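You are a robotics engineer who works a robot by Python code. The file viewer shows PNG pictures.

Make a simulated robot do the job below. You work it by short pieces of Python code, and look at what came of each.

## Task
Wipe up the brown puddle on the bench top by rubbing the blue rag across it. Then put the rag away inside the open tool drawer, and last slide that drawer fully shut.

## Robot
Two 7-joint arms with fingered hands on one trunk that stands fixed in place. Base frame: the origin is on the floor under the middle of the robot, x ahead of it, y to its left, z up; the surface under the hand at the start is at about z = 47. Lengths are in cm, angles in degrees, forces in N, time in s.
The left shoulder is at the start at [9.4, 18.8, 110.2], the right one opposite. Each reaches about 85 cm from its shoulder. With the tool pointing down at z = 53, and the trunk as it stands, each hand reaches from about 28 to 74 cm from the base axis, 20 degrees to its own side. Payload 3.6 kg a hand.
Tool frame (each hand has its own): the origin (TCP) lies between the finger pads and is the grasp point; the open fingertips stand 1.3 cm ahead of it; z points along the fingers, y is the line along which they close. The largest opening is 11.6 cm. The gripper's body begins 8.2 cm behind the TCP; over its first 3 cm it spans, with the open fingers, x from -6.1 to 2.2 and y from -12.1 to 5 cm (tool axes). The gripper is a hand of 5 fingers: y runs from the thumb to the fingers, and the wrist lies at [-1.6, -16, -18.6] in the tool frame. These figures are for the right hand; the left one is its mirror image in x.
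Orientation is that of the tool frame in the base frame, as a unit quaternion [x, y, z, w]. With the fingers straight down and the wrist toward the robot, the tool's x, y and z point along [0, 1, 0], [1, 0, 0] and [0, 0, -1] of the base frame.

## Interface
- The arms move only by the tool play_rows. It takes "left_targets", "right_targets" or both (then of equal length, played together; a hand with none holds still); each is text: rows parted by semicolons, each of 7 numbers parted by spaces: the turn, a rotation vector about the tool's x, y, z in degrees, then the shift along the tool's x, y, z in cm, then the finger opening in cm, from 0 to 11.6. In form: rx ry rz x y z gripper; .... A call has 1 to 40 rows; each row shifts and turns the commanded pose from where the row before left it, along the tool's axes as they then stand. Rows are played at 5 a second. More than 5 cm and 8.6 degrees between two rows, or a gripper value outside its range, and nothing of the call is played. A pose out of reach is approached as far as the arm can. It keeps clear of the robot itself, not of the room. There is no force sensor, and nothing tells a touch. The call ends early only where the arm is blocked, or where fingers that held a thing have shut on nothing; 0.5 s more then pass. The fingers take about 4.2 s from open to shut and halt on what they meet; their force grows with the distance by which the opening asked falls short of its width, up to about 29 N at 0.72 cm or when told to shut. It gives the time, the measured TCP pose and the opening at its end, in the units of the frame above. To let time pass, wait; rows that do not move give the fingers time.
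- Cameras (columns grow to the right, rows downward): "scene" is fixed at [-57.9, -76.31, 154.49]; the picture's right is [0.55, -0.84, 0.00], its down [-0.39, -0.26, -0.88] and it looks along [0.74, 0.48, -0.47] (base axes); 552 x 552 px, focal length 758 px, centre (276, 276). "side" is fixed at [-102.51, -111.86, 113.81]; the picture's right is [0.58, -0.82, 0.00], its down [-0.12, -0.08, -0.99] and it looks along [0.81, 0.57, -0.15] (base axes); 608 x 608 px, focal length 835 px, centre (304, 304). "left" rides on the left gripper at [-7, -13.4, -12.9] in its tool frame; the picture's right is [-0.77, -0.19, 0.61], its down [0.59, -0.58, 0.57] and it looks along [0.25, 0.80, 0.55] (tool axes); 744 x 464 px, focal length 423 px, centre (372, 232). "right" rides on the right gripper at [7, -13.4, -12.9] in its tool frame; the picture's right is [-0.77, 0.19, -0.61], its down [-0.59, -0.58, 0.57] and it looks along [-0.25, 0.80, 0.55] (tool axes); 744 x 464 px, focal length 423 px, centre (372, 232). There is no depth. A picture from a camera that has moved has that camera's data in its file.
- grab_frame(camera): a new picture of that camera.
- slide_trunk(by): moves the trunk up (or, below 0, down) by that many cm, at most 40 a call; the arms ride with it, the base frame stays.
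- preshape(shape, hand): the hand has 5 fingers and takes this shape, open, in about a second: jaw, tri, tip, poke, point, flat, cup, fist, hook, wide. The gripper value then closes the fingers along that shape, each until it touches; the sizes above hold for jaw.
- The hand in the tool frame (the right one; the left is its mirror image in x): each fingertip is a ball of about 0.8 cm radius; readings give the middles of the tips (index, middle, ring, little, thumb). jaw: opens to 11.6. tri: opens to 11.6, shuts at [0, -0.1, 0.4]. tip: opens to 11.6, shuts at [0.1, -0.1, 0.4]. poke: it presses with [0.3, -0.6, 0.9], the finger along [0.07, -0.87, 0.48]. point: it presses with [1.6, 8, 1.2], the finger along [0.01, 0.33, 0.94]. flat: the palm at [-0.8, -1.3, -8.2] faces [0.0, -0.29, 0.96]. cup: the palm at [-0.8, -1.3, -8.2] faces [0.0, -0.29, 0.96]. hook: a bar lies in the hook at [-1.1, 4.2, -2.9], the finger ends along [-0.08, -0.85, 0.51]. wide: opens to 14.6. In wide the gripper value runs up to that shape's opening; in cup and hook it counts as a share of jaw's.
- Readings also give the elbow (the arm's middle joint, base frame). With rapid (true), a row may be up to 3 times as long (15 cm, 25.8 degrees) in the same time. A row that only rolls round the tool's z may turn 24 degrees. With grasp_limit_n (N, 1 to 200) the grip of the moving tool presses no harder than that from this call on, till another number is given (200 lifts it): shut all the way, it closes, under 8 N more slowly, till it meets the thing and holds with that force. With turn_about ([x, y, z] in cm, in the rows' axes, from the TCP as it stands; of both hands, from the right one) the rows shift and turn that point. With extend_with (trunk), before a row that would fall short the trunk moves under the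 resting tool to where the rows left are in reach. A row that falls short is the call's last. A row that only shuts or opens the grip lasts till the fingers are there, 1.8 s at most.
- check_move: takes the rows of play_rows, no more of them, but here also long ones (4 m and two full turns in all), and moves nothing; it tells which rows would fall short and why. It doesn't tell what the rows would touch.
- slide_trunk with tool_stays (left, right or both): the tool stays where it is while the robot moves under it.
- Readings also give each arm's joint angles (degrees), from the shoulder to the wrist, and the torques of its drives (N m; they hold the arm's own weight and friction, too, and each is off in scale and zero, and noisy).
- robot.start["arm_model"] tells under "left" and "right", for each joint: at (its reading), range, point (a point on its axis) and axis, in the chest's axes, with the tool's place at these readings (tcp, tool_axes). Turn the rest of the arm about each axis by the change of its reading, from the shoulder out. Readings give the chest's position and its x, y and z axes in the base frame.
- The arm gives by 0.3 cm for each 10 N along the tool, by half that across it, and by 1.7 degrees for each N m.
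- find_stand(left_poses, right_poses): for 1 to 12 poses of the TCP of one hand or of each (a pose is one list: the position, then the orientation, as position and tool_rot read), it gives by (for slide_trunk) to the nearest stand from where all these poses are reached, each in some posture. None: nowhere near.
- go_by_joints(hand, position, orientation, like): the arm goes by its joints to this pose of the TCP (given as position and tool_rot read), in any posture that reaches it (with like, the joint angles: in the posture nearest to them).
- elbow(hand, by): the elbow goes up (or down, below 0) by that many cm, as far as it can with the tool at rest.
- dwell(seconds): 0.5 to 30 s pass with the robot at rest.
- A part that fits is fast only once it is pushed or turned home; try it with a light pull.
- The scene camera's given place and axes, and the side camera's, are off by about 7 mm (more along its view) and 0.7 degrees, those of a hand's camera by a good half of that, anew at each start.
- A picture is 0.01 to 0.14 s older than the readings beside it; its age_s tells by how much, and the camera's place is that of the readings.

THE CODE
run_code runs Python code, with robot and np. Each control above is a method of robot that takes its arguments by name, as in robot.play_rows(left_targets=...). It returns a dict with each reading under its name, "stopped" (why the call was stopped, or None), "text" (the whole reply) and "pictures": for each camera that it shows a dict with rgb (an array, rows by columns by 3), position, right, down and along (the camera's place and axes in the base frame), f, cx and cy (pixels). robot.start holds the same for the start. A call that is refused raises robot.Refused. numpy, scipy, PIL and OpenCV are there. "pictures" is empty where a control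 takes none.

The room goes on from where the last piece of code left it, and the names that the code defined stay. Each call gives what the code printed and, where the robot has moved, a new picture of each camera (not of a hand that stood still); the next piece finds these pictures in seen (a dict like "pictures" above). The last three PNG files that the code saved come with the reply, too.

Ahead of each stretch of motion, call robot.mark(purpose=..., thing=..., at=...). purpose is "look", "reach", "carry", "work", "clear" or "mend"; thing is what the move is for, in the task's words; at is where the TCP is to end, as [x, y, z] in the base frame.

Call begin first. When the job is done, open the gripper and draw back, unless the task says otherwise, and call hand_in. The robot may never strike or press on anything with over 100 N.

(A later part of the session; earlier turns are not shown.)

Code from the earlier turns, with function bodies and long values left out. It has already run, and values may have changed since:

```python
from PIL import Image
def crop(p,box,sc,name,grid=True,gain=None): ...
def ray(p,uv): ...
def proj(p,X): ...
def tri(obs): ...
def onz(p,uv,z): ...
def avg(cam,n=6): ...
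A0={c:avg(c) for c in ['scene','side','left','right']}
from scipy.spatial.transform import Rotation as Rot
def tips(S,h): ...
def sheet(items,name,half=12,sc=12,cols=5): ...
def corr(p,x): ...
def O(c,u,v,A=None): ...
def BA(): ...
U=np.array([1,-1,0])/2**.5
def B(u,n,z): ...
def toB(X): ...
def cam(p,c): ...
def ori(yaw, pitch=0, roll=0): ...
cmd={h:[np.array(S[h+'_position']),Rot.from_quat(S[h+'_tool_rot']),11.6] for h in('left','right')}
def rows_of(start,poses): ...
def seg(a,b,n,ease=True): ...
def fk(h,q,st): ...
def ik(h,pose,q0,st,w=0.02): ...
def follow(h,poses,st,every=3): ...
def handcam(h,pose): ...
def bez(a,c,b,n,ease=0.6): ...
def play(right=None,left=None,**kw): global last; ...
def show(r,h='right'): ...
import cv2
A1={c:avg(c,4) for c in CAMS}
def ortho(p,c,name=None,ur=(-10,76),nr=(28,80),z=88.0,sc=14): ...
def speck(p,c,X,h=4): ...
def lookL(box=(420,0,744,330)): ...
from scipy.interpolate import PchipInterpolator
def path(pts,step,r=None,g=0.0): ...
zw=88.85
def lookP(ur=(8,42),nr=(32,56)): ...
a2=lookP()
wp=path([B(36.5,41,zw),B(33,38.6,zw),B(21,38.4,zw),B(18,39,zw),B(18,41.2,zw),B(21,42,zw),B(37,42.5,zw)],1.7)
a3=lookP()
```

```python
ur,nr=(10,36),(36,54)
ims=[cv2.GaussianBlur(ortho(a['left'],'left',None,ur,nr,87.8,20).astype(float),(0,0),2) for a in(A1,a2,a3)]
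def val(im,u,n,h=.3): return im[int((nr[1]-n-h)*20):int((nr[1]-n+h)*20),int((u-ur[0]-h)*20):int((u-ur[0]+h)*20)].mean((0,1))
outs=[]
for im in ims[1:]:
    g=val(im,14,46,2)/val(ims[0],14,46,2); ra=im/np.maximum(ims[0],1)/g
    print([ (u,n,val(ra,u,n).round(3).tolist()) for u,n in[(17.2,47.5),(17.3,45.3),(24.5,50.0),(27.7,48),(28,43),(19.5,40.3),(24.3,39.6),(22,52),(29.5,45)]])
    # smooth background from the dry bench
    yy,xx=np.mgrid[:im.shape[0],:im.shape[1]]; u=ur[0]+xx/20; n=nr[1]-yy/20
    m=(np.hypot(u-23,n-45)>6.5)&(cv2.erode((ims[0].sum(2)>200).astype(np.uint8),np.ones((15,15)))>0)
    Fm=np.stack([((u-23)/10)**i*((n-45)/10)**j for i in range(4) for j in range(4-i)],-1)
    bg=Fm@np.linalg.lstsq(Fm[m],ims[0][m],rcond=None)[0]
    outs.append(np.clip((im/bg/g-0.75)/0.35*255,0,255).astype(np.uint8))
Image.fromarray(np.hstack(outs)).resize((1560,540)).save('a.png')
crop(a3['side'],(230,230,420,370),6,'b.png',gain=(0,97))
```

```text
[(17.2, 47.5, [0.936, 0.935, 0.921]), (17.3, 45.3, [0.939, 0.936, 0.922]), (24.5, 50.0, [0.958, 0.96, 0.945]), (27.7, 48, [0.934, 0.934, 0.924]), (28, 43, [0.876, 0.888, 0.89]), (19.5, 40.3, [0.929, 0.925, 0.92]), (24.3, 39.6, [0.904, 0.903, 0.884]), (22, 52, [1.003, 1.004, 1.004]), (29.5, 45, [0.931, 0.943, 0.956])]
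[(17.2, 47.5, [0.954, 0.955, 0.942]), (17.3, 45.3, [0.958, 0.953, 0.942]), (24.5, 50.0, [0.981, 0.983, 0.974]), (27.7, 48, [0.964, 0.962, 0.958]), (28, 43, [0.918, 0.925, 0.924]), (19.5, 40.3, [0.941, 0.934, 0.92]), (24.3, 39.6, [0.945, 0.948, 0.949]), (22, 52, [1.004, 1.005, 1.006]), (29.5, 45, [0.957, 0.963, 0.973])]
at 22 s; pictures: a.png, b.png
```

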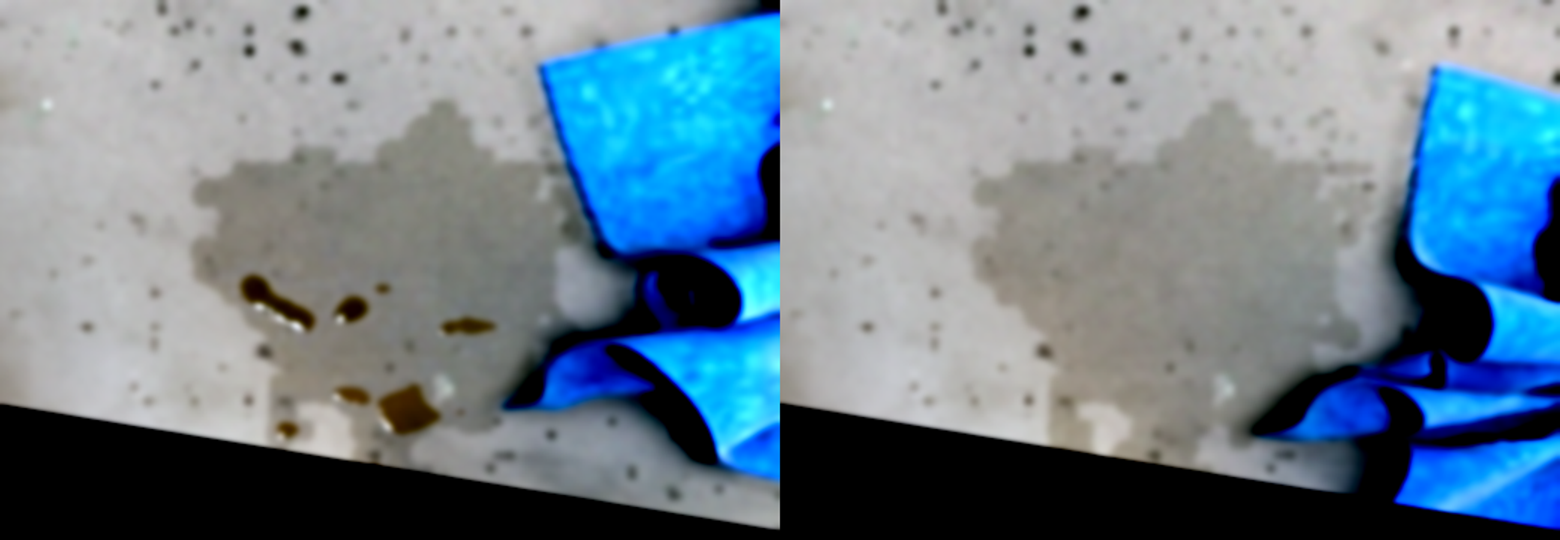

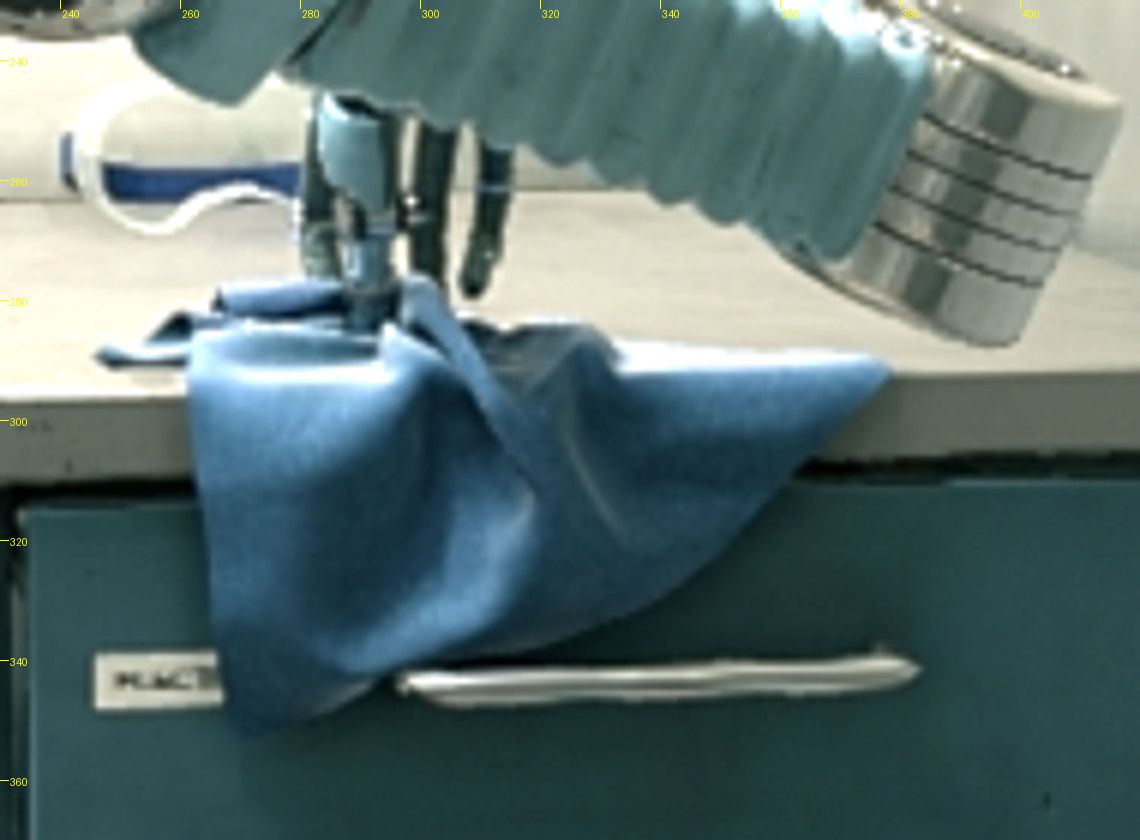

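```python
# finger geometry when shut, for the later push
pR=np.array(last['right_position']); rR=Rot.from_quat(last['right_tool_rot'])
for nme,uv in {'MCP':(628,78),'PIP':(618,130),'DIP':(639,144),'backtop':(614,84),'backlow':(610,120)}.items():
    o,d=ray(cam(a3['left'],'left'),uv); o=rR.inv().apply(o-pR); d=rR.inv().apply(d); print(nme,o+d*((1.8 if 'back' not in nme else 1.2)-o[0])/d[0])
cp=path([B(37.5,41.8,94),B(39.5,37,101),B(42,28,104),B(45,17,102)],2.6)
rest=[[B(45,15,74),ori(45),0],[B(45,15,58),ori(45),0],[B(45,13,72),ori(45),0],[B(45,-13,72),ori(45),0],[B(45,-13,52),ori(45),0],[B(45,26,52),ori(45),0]]
print(len(cp),robot.check_move(right_targets=rows_of(cmd['right'],cp+rest))['text'])
ck=robot.check_move(right_targets=rows_of(cmd['right'],cp))['text']
if ck.startswith('every'):
    robot.mark(purpose='carry',thing='blue rag',at=B(45,15,58).tolist())
    r=play(cp); a4=lookP((8,42),(30,56)); crop(a4['side'],(200,130,470,400),4,'l.png')
```

```text
MCP [ 1.8   1.73 -9.59]
PIP [ 1.8   4.17 -3.43]
DIP [ 1.8   2.79 -0.54]
backtop [ 1.2   3.09 -9.05]
backlow [ 1.2   4.62 -4.65]
15 every row is in reach
right fingertips at the last pose, as now bent (base frame): [[49.9, -12.4, 51.7], [51.3, -13.5, 51.6], [52.2, -15.1, 52.0], [53.6, -16.1, 53.7], [49.5, -14.0, 51.8]]
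t 25.1 stopped None B [ 44.87  17.02 101.99] err [-0.13  0.02 -0.01] rot [-0.36  0.03  0.03] gap 1.09
  q [23.1, 82.7, 17.4, 129.5, 100.8, -69.1, 4.2] tau [6.21, 14.09, 6.6, -1.16, -0.1, 1.29, 0.05] elbowB [ 45.74 -24.56 106.39] chest [5.21, -0.04, 109.4]
  tips [[0.78, 0.62, 0.28], [-0.88, 0.78, 0.48], [-2.73, 0.26, -0.02], [-4.39, 0.56, -1.63], [-0.01, -0.86, 0.14]] tipz [101.71 101.51 102.01 103.62 101.84]
{"right joints allow a turn about the tool's z of": [30.0, -100.0]}
at 26 s; pictures: scene, right, side, o.png, s.png, l.png
```

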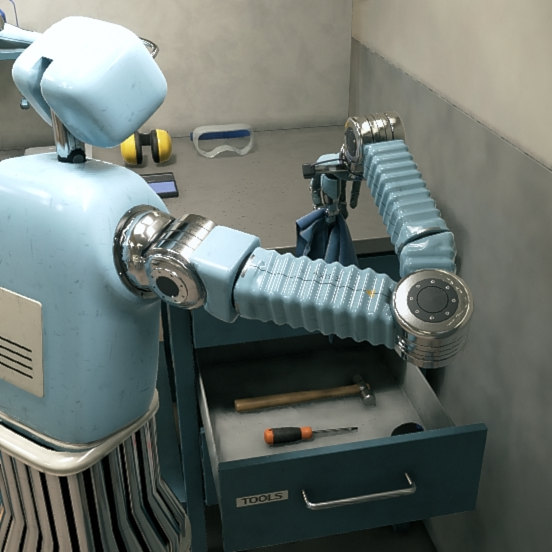

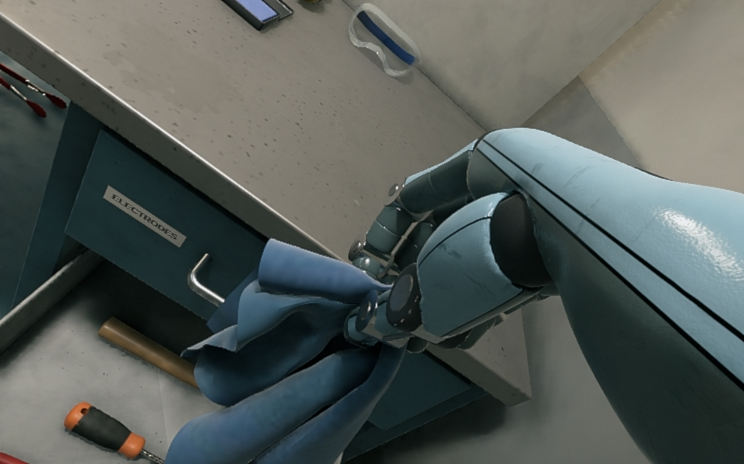

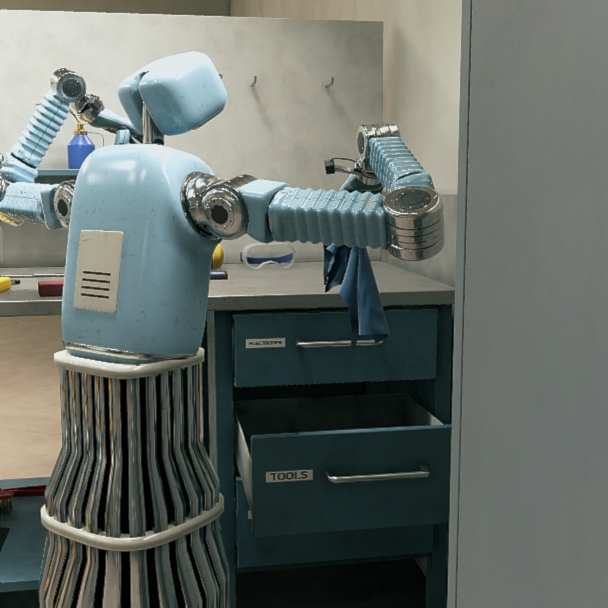

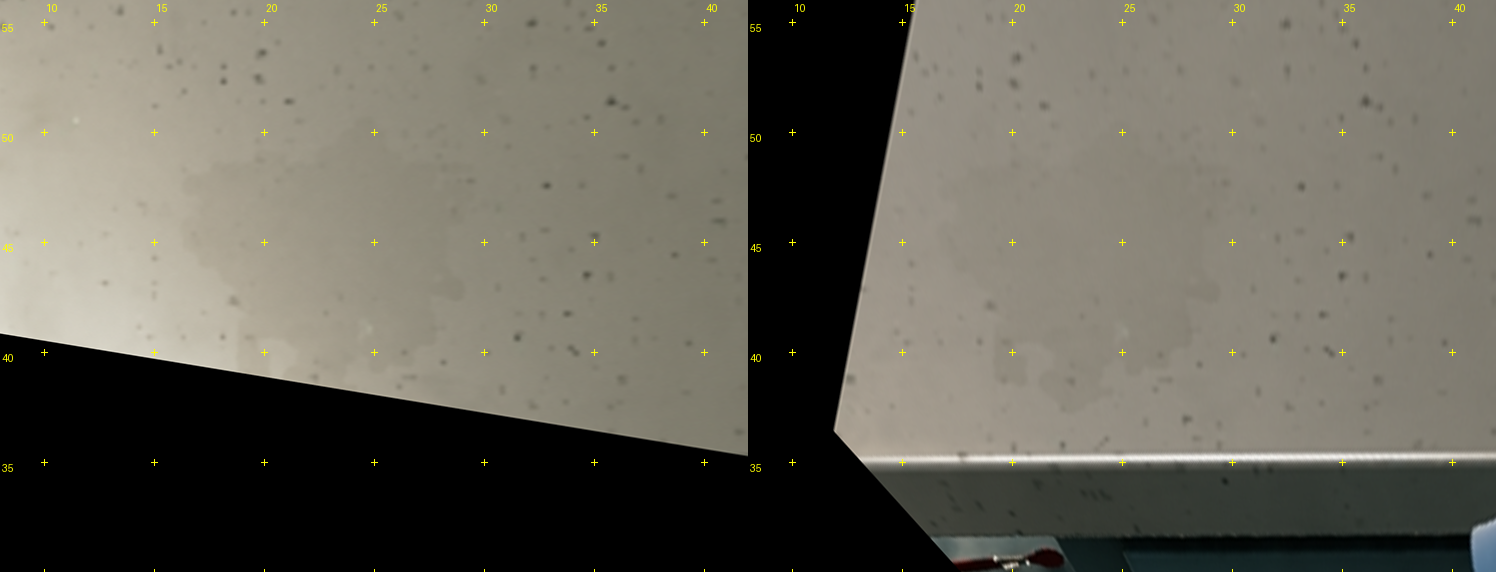

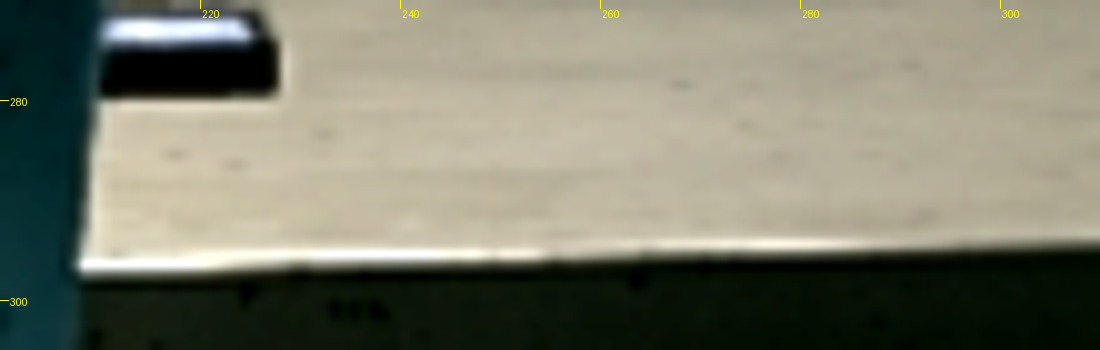

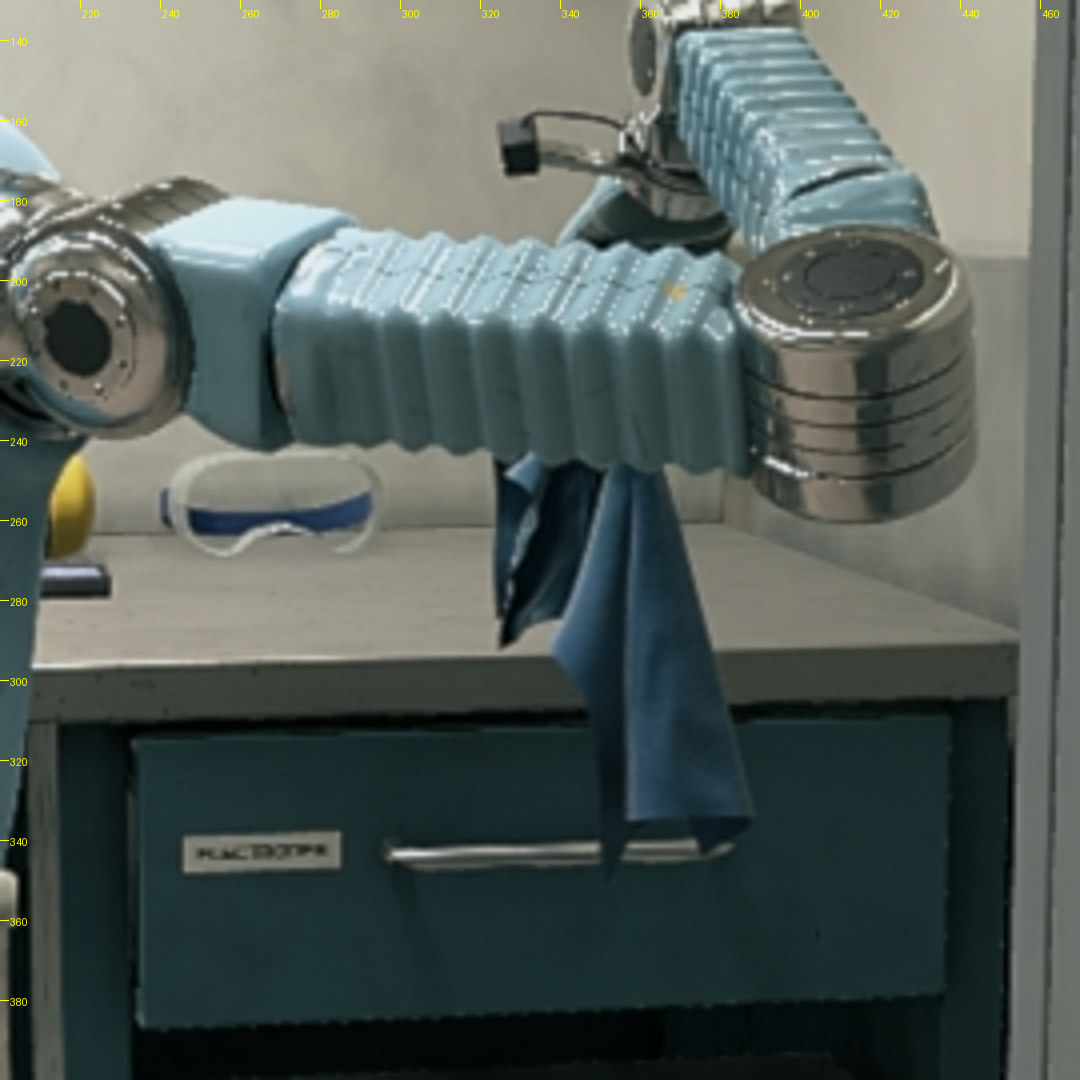

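```python
Rc=cam(a4['right'],'right')
for n_,uv in {'red':(10,458),'sdEnd':(72,415),'hamEnd':(106,328)}.items(): print(n_,toB(onz(Rc,uv,48.2)))
dp=path([B(45.5,16.5,88),B(45.5,16.5,73),B(44,17,64),B(41,17.5,56)],2.9)
ck=robot.check_move(right_targets=rows_of(cmd['right'],dp))['text']; print(len(dp),ck)
if ck.startswith('every'):
    robot.mark(purpose='carry',thing='blue rag',at=dp[-1][0].tolist())
    r=play(dp)
    crop(avg('scene',3),(170,280,510,552),4,'c.png')
```

```text
red [33.44 19.4  48.2 ]
sdEnd [35.73 25.96 48.2 ]
hamEnd [31.6  37.82 48.2 ]
18 every row is in reach
right fingertips at the last pose, as now bent (base frame): [[41.1, -15.6, 55.7], [42.4, -16.7, 55.6], [43.4, -18.3, 56.0], [44.8, -19.3, 57.7], [40.7, -17.2, 55.8]]
t 32.4 stopped None B [40.82 17.63 56.29] err [-0.18  0.13  0.29] rot [-0.02  0.26 -0.08] gap 1.09
  q [0.5, 41.4, -22.9, 100.5, 62.7, -31.7, -38.7] tau [3.99, 7.52, 4.32, 5.77, 0.65, 1.02, 0.0] elbowB [ 31.68 -23.59  84.9 ] chest [5.25, 0.07, 109.36]
  tips [[0.78, 0.62, 0.28], [-0.88, 0.78, 0.48], [-2.73, 0.26, -0.02], [-4.39, 0.56, -1.63], [-0.01, -0.86, 0.14]] tipz [56.01 55.81 56.3  57.9  56.15]
{"right joints allow a turn about the tool's z of": [40.0, -170.0]}
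at 32 s; pictures: scene, right, side, c.png
```

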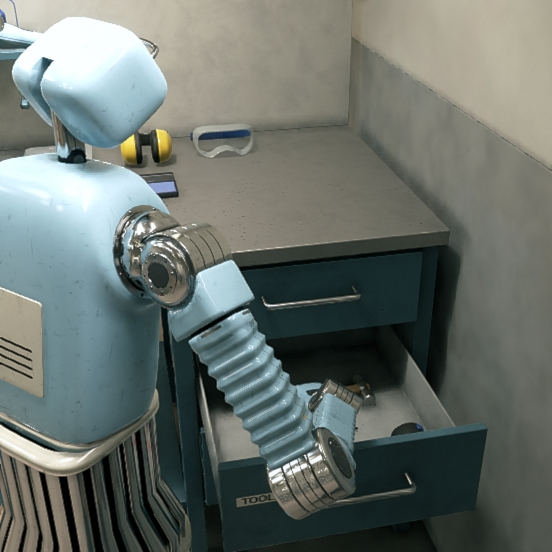

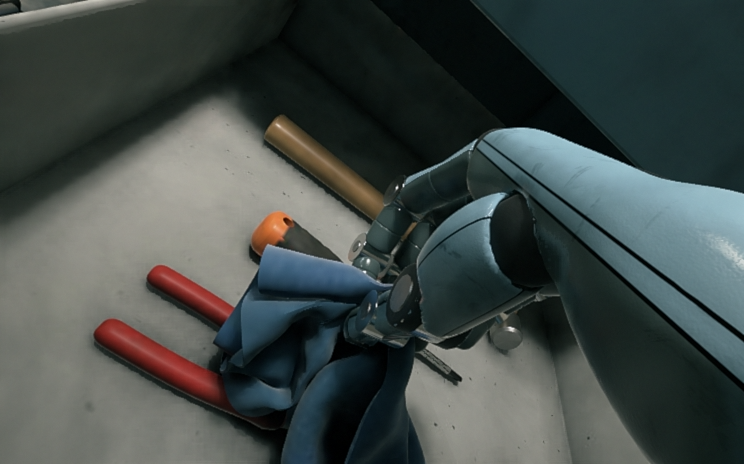

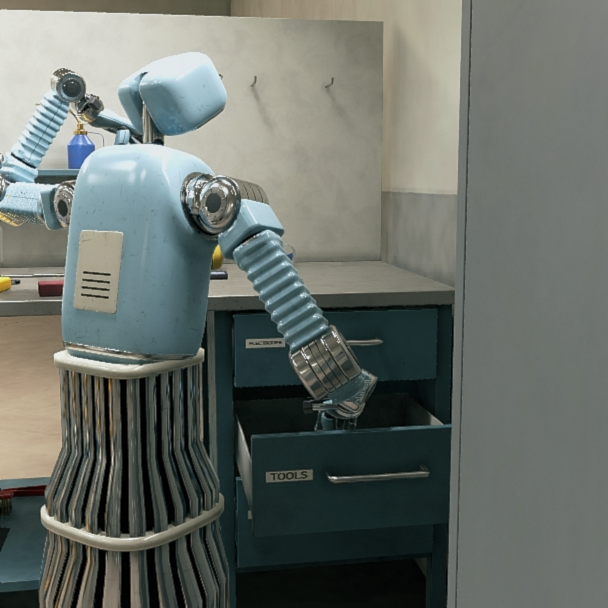

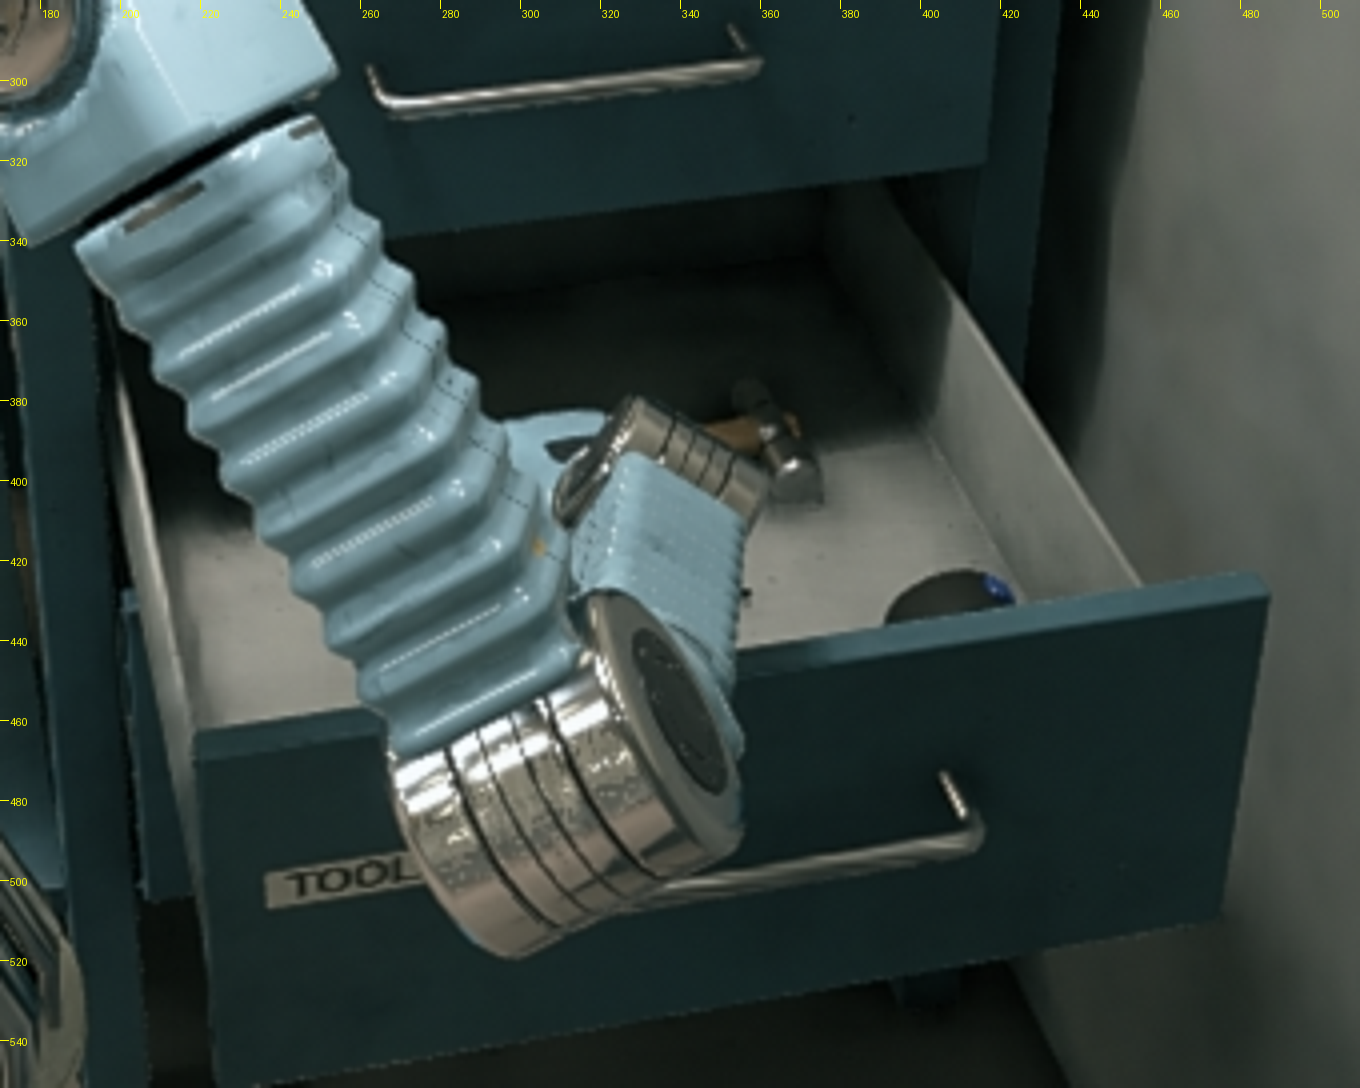

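```python
robot.mark(purpose='clear',thing='blue rag',at=B(42.5,12,71).tolist())
c=cmd['right']; o1=[c[0],c[1],8.0]
up=[o1]+bez(o1,B(41,17.5,68),[B(42.5,12,71),ori(45),8.0],8)
r=play(up)
```

```text
t 35.1 stopped None B [42.51 12.06 70.87] err [ 0.01  0.06 -0.13] rot [-0.02  0.26 -0.08] gap 7.98
  q [-11.4, 57.8, -3.7, 126.0, 69.4, -42.1, -25.2] tau [2.89, 10.52, 5.51, 4.64, 0.48, 1.12, 0.01] elbowB [ 33.67 -30.84  92.86] chest [5.27, 0.03, 109.24]
  tips [[0.88, 4.75, 0.55], [-1.0, 4.75, 0.41], [-2.71, 4.87, 0.03], [-4.48, 5.19, -1.78], [0.02, -4.83, 0.52]] tipz [70.33 70.46 70.83 72.63 70.35]
{"right joints allow a turn about the tool's z of": [70.0, -280.0]}
at 35 s; pictures: scene, right, side
```

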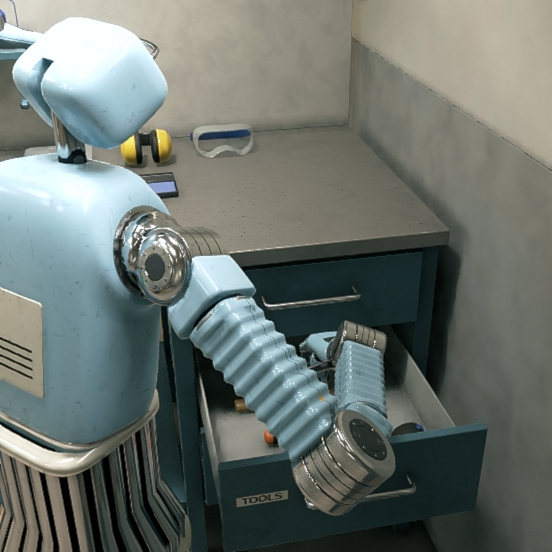

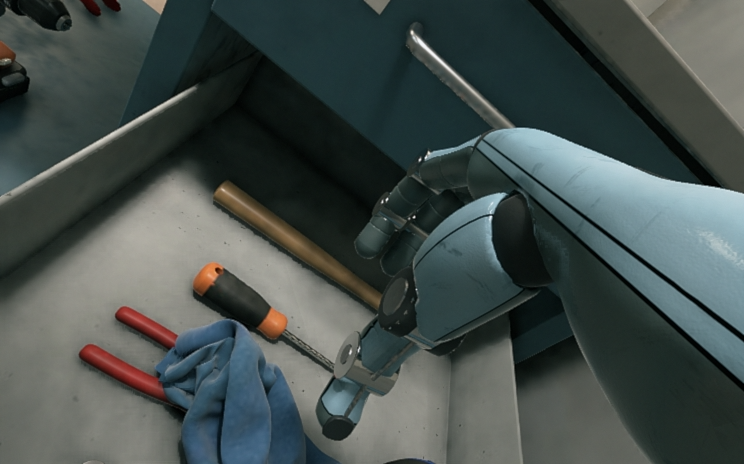

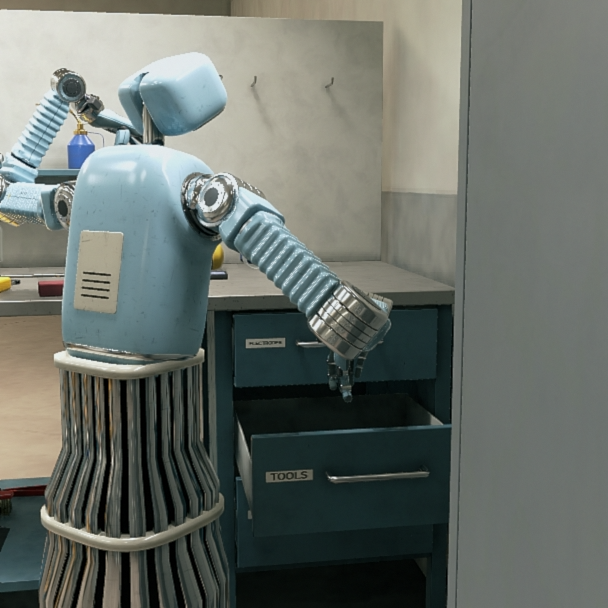

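```python
scc=cam(A0['scene'],'scene'); sdc=cam(A0['side'],'side')
for n_,uv in {'barL':(316,505.7),'barR':(408,490.5)}.items(): print(n_,toB(onz(scc,uv,57.6)))
Rp=ori(45,-15)
ap=path([B(43.5,1,70.8),B(44.5,-9.5,68.5),B(45,-14.3,61),B(45,-14.5,55),B(45,-13.5,52.3)],2.9,r=Rp)
for i,p in enumerate(ap): p[2]=max(0.0,8.0*(1-(i+1)/11))
push=[[B(45,-10,52.3),Rp,0],[B(45,10,52.3),Rp,0],[B(45,26,52.3),Rp,0]]
ck=robot.check_move(right_targets=rows_of(cmd['right'],ap+push))['text']; print(len(ap),ck)
if ck.startswith('every'):
    robot.mark(purpose='reach',thing='tool drawer',at=ap[-1][0].tolist())
    r=play(ap)
    A5={c:avg(c,3) for c in('scene','side','right')}; S5=r
```

```text
barL [38.27 -3.71 57.6 ]
barR [54.93 -3.66 57.6 ]
15 every row is in reach
right fingertips at the last pose, as now bent (base frame): [[52.5, -9.7, 50.6], [54.0, -10.9, 50.7], [55.2, -12.1, 51.1], [57.0, -12.7, 52.6], [46.6, -16.9, 53.1]]
t 38.6 stopped None B [ 45.07 -13.83  52.16] err [ 0.07 -0.33 -0.14] rot [ 0.1   0.07 -0.16] gap 0.0
  q [-26.0, 48.6, 2.7, 86.6, 96.4, -45.3, -86.7] tau [-1.76, 13.51, 4.87, 3.32, 1.03, 0.17, -0.09] elbowB [ 25.97 -34.    92.01] chest [5.17, 0.07, 109.45]
  tips [[0.79, 0.28, 0.39], [-1.06, 0.33, 0.34], [-2.66, 0.5, -0.04], [-4.42, 0.75, -1.56], [-0.08, -0.58, 0.15]] tipz [51.71 51.74 52.06 53.46 52.17]
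{"right joints allow a turn about the tool's z of": [70.0, -250.0]}
at 39 s; pictures: scene, right, side
```

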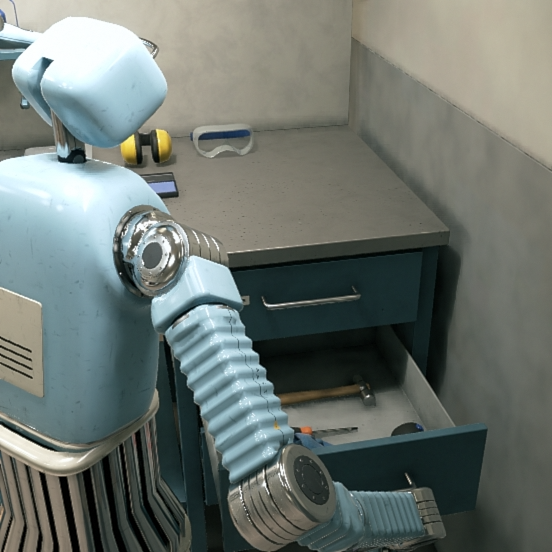

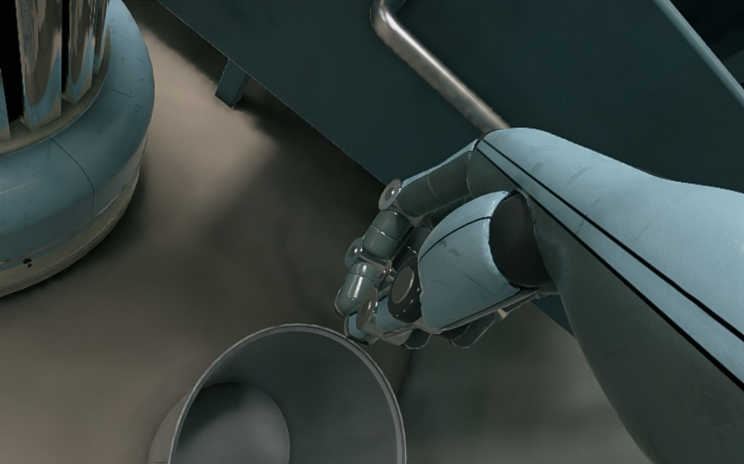

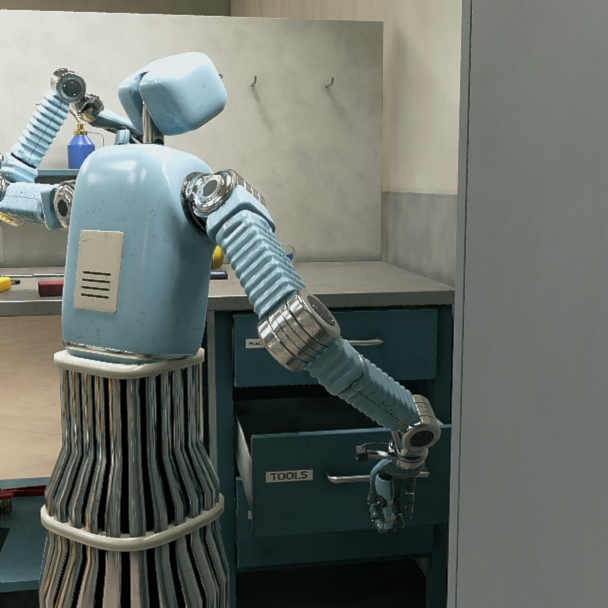

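```python
pp=seg(cmd['right'],[B(45,23.7,52.3),Rp,0.0],24)
robot.mark(purpose='work',thing='tool drawer',at=B(45,25.2,52.3).tolist())
r=play(pp)
A6={c:avg(c,4) for c in('scene','side','right')}; S6=r
crop(A6['scene'],(170,240,460,470),5,'a.png',gain=(0,80))
crop(A6['side'],(215,295,470,580),4,'b.png',gain=(0,85))
crop(A6['right'],(0,0,744,464),2,'c.png',gain=(0,80))
```

```text
t 43.8 stopped None B [44.88 23.41 52.26] err [-0.12 -0.29 -0.04] rot [ 0.   -0.12 -0.03] gap 0.0
  q [18.1, 28.8, -22.0, 83.1, 46.1, -51.1, -30.9] tau [9.24, 4.04, 4.35, 7.41, 0.93, 1.62, 0.03] elbowB [ 33.88 -12.01  81.69] chest [5.18, 0.09, 109.44]
  tips [[0.76, 0.35, 0.52], [-1.06, 0.33, 0.34], [-2.66, 0.5, -0.04], [-4.42, 0.75, -1.56], [-0.08, -0.58, 0.15]] tipz [51.67 51.85 52.17 53.58 52.27]
{"right joints allow a turn about the tool's z of": [50.0, -50.0]}
at 44 s; pictures: scene, right, side, a.png, b.png, c.png
```

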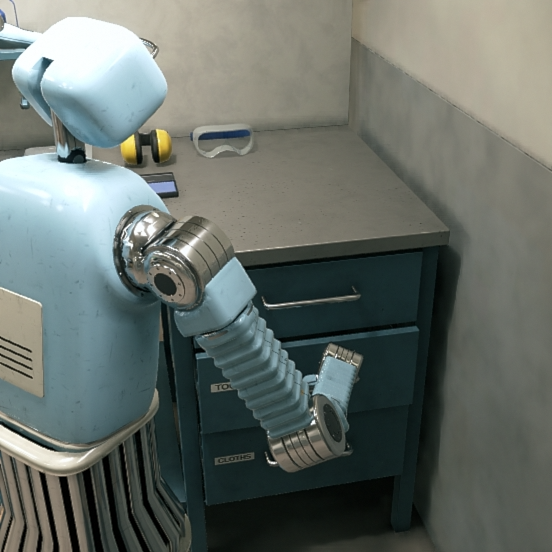

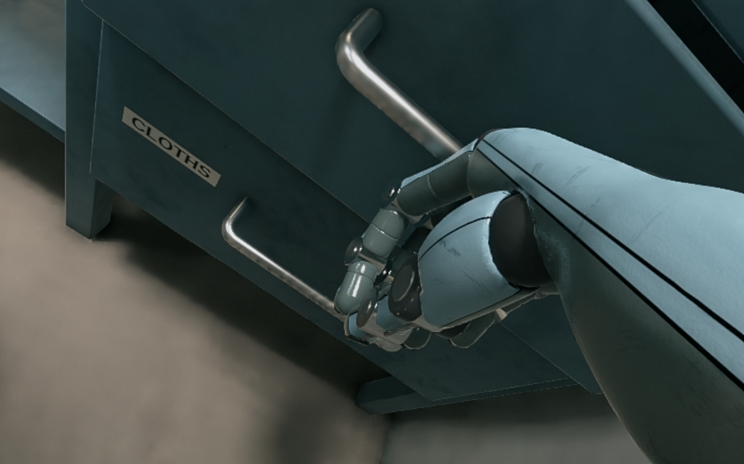

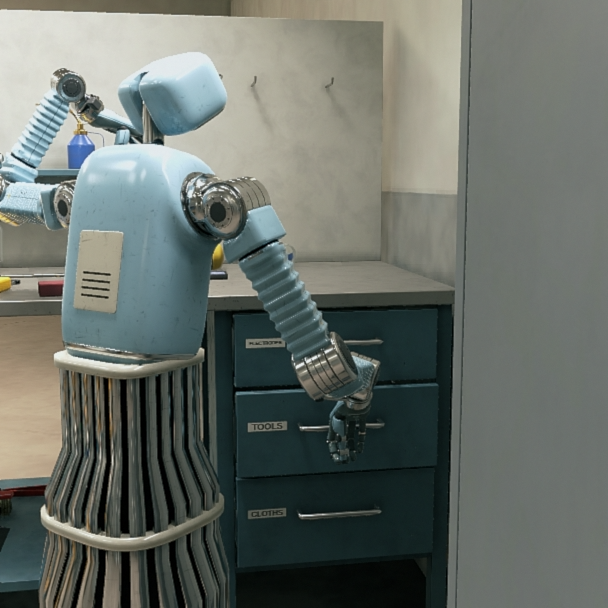

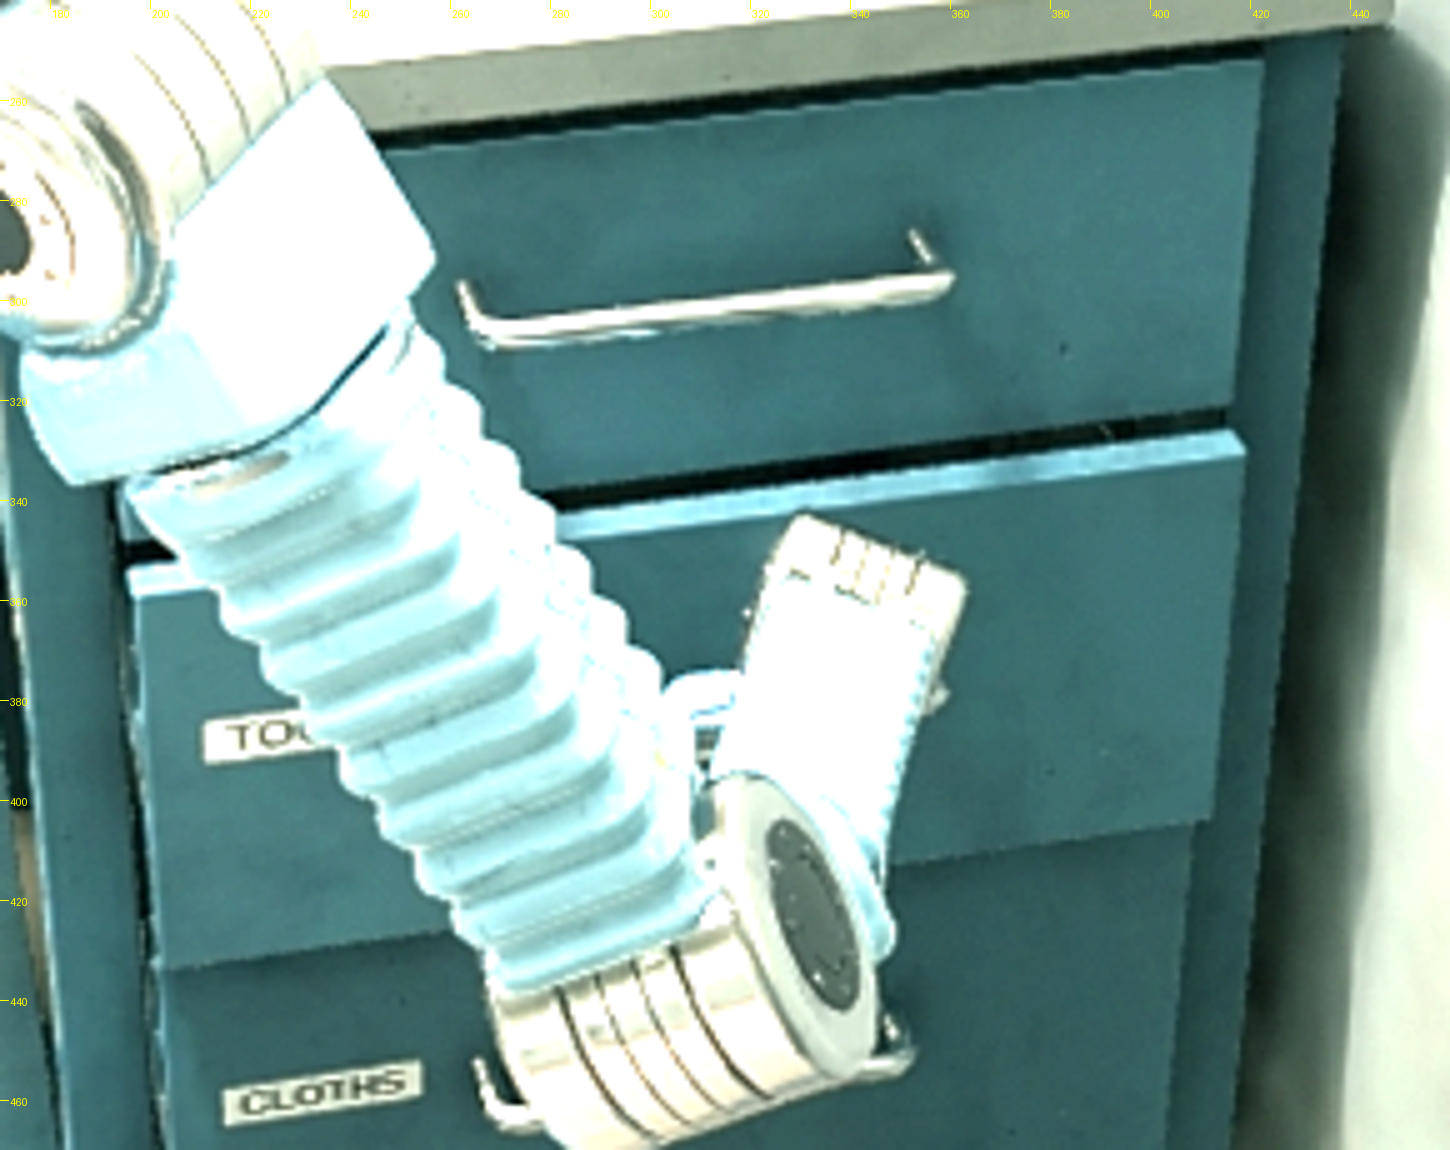

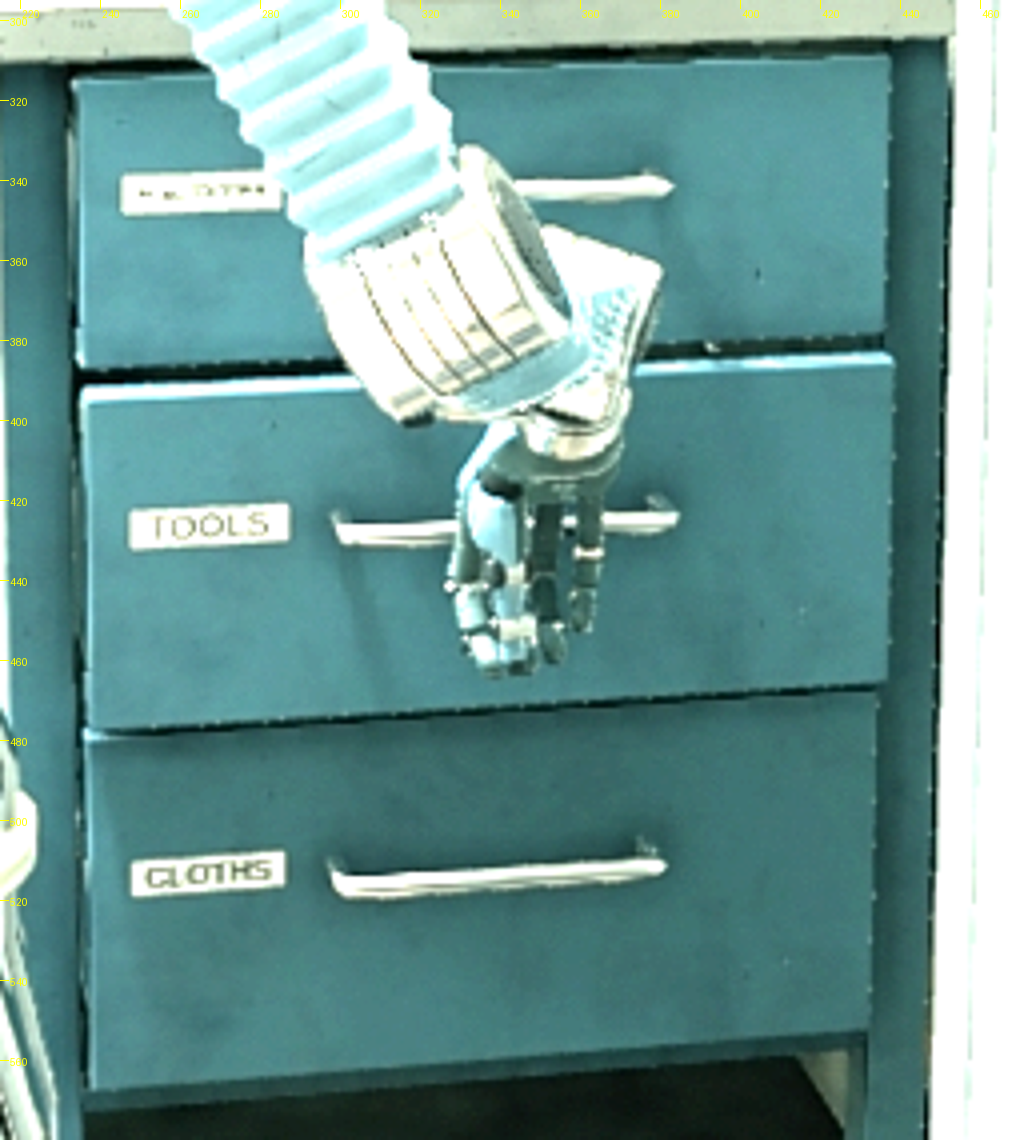

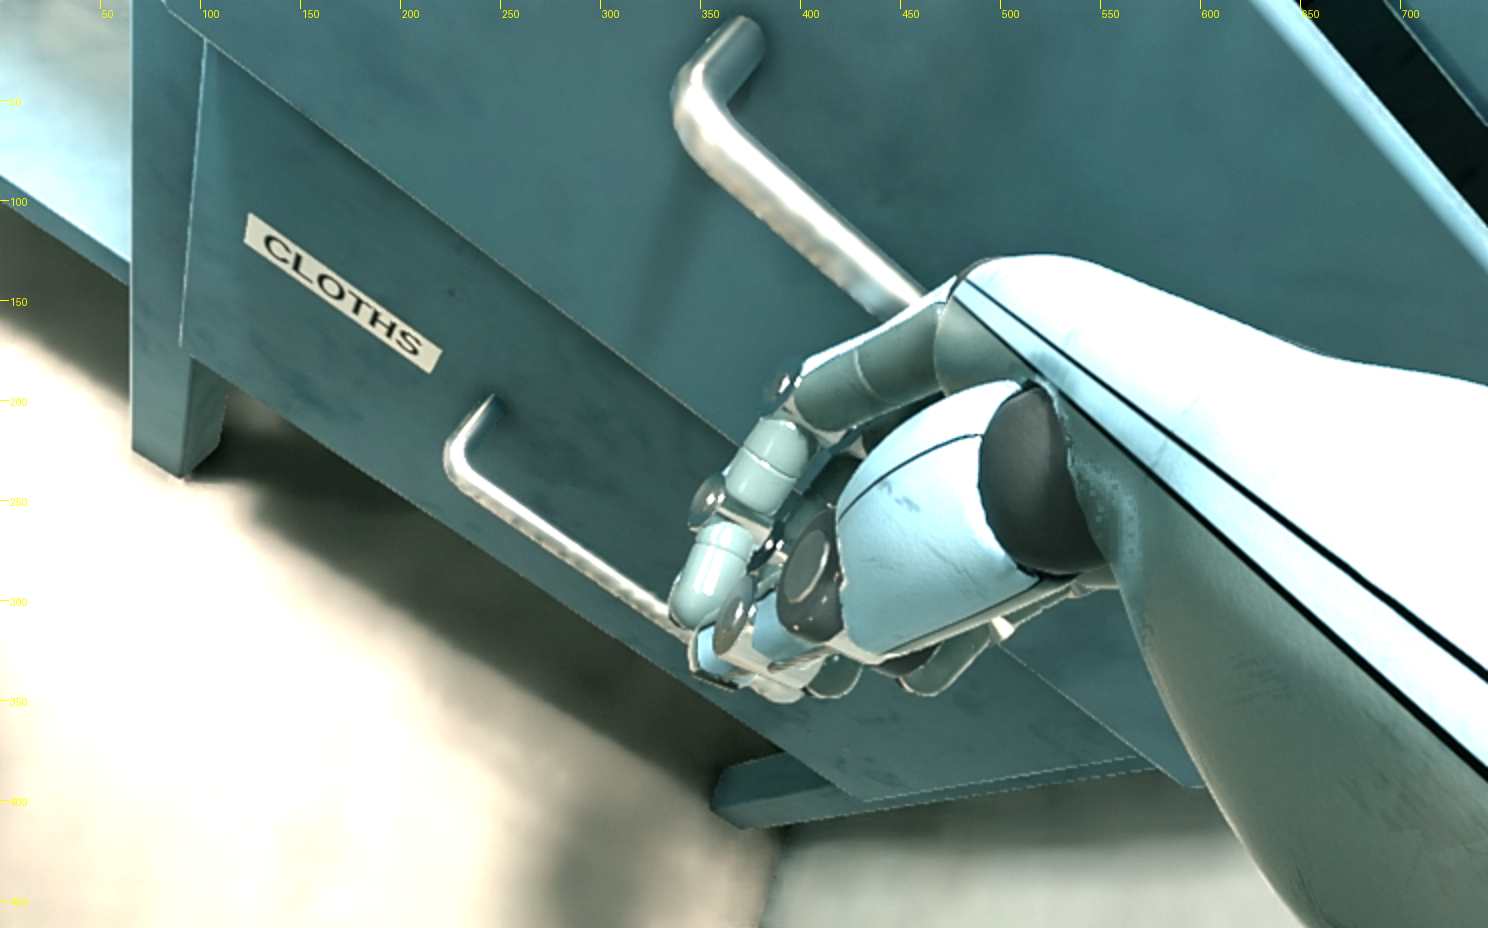

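```python
def onu(p,uv,u):
    o,d=ray(p,uv); return toB(o+d*(u-o@U)/(d@U))
Rc=cam(A6['right'],'right')
for n_,uv in {'topTR':(422.3,252),'topBR':(416.6,320.6),'toolTR':(418.8,330.3),'toolBR':(411.8,403.5),'botR':(408.8,404.5),'botR2':(403.2,468),'openTR':(487.3,428.7)}.items(): print(n_,onu(scc,uv,70.7))
print('toolTR z',toB(onz(scc,(418.8,330.3),65.48)),'toolTL',toB(onz(scc,(196.3,359.3),65.48)),'open',toB(onz(scc,(487.3,428.7),65.48)))
for n_,uv in {'toolBL':(82,4),'botL':(103,21),'botBL':(90,173)}.items(): print(n_,onu(Rc,uv,22.4))
for n_,uv in {'toolh':(371,19),'both':(247,203)}.items(): print(n_,onu(Rc,uv,37))
print(toB(tri([(Rc,(371,19)),(sdc,(299,423.5))])[0]),toB(tri([(Rc,(247,203)),(sdc,(298.5,510.5))])[0]))
```

```text
topTR [70.7  35.72 83.23]
topBR [70.7  35.23 66.75]
toolTR [70.7  33.59 65.28]
toolBR [70.7  33.44 45.49]
botR [70.7  35.04 43.97]
botR2 [70.7  34.69 24.8 ]
openTR [70.7   0.27 65.43]
toolTR z [70.57 33.3  65.48] toolTL [22.34 32.79 65.48] open [70.67  0.22 65.48]
toolBL [22.4  33.78 45.11]
botL [22.4  35.76 42.74]
botBL [22.4  35.92 21.75]
toolh [37.   32.62 58.  ]
both [37.   40.   28.42]
[36.96 33.   57.81] [37.17 35.15 35.79]
at 44 s; pictures: none, as the robot has not moved
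```

```python
robot.mark(purpose='work',thing='tool drawer',at=B(45,26.0,52.3).tolist())
r=play(seg(cmd['right'],[B(45,26.0,52.3),Rp,0.0],4))
A7={c:avg(c,4) for c in('scene','side','right')}
crop(A7['scene'],(170,240,460,470),5,'a.png',gain=(0,80))
crop(A7['right'],(0,0,744,464),2,'c.png',gain=(0,80))
```

```text
t 45.0 stopped None B [45.08 25.49 52.16] err [ 0.08 -0.51 -0.14] rot [-0.4  -0.19  0.09] gap 0.0
  q [21.0, 26.8, -22.7, 79.6, 45.5, -50.3, -30.9] tau [10.83, 1.2, 4.6, 8.03, 1.21, 2.2, 0.03] elbowB [ 34.09 -10.36  81.54] chest [5.12, 0.04, 109.44]
  tips [[0.76, 0.35, 0.52], [-1.06, 0.33, 0.34], [-2.66, 0.5, -0.04], [-4.42, 0.75, -1.56], [-0.08, -0.58, 0.15]] tipz [51.57 51.75 52.08 53.5  52.16]
{"right joints allow a turn about the tool's z of": [50.0, -40.0]}
at 45 s; pictures: scene, right, side, a.png, c.png
```

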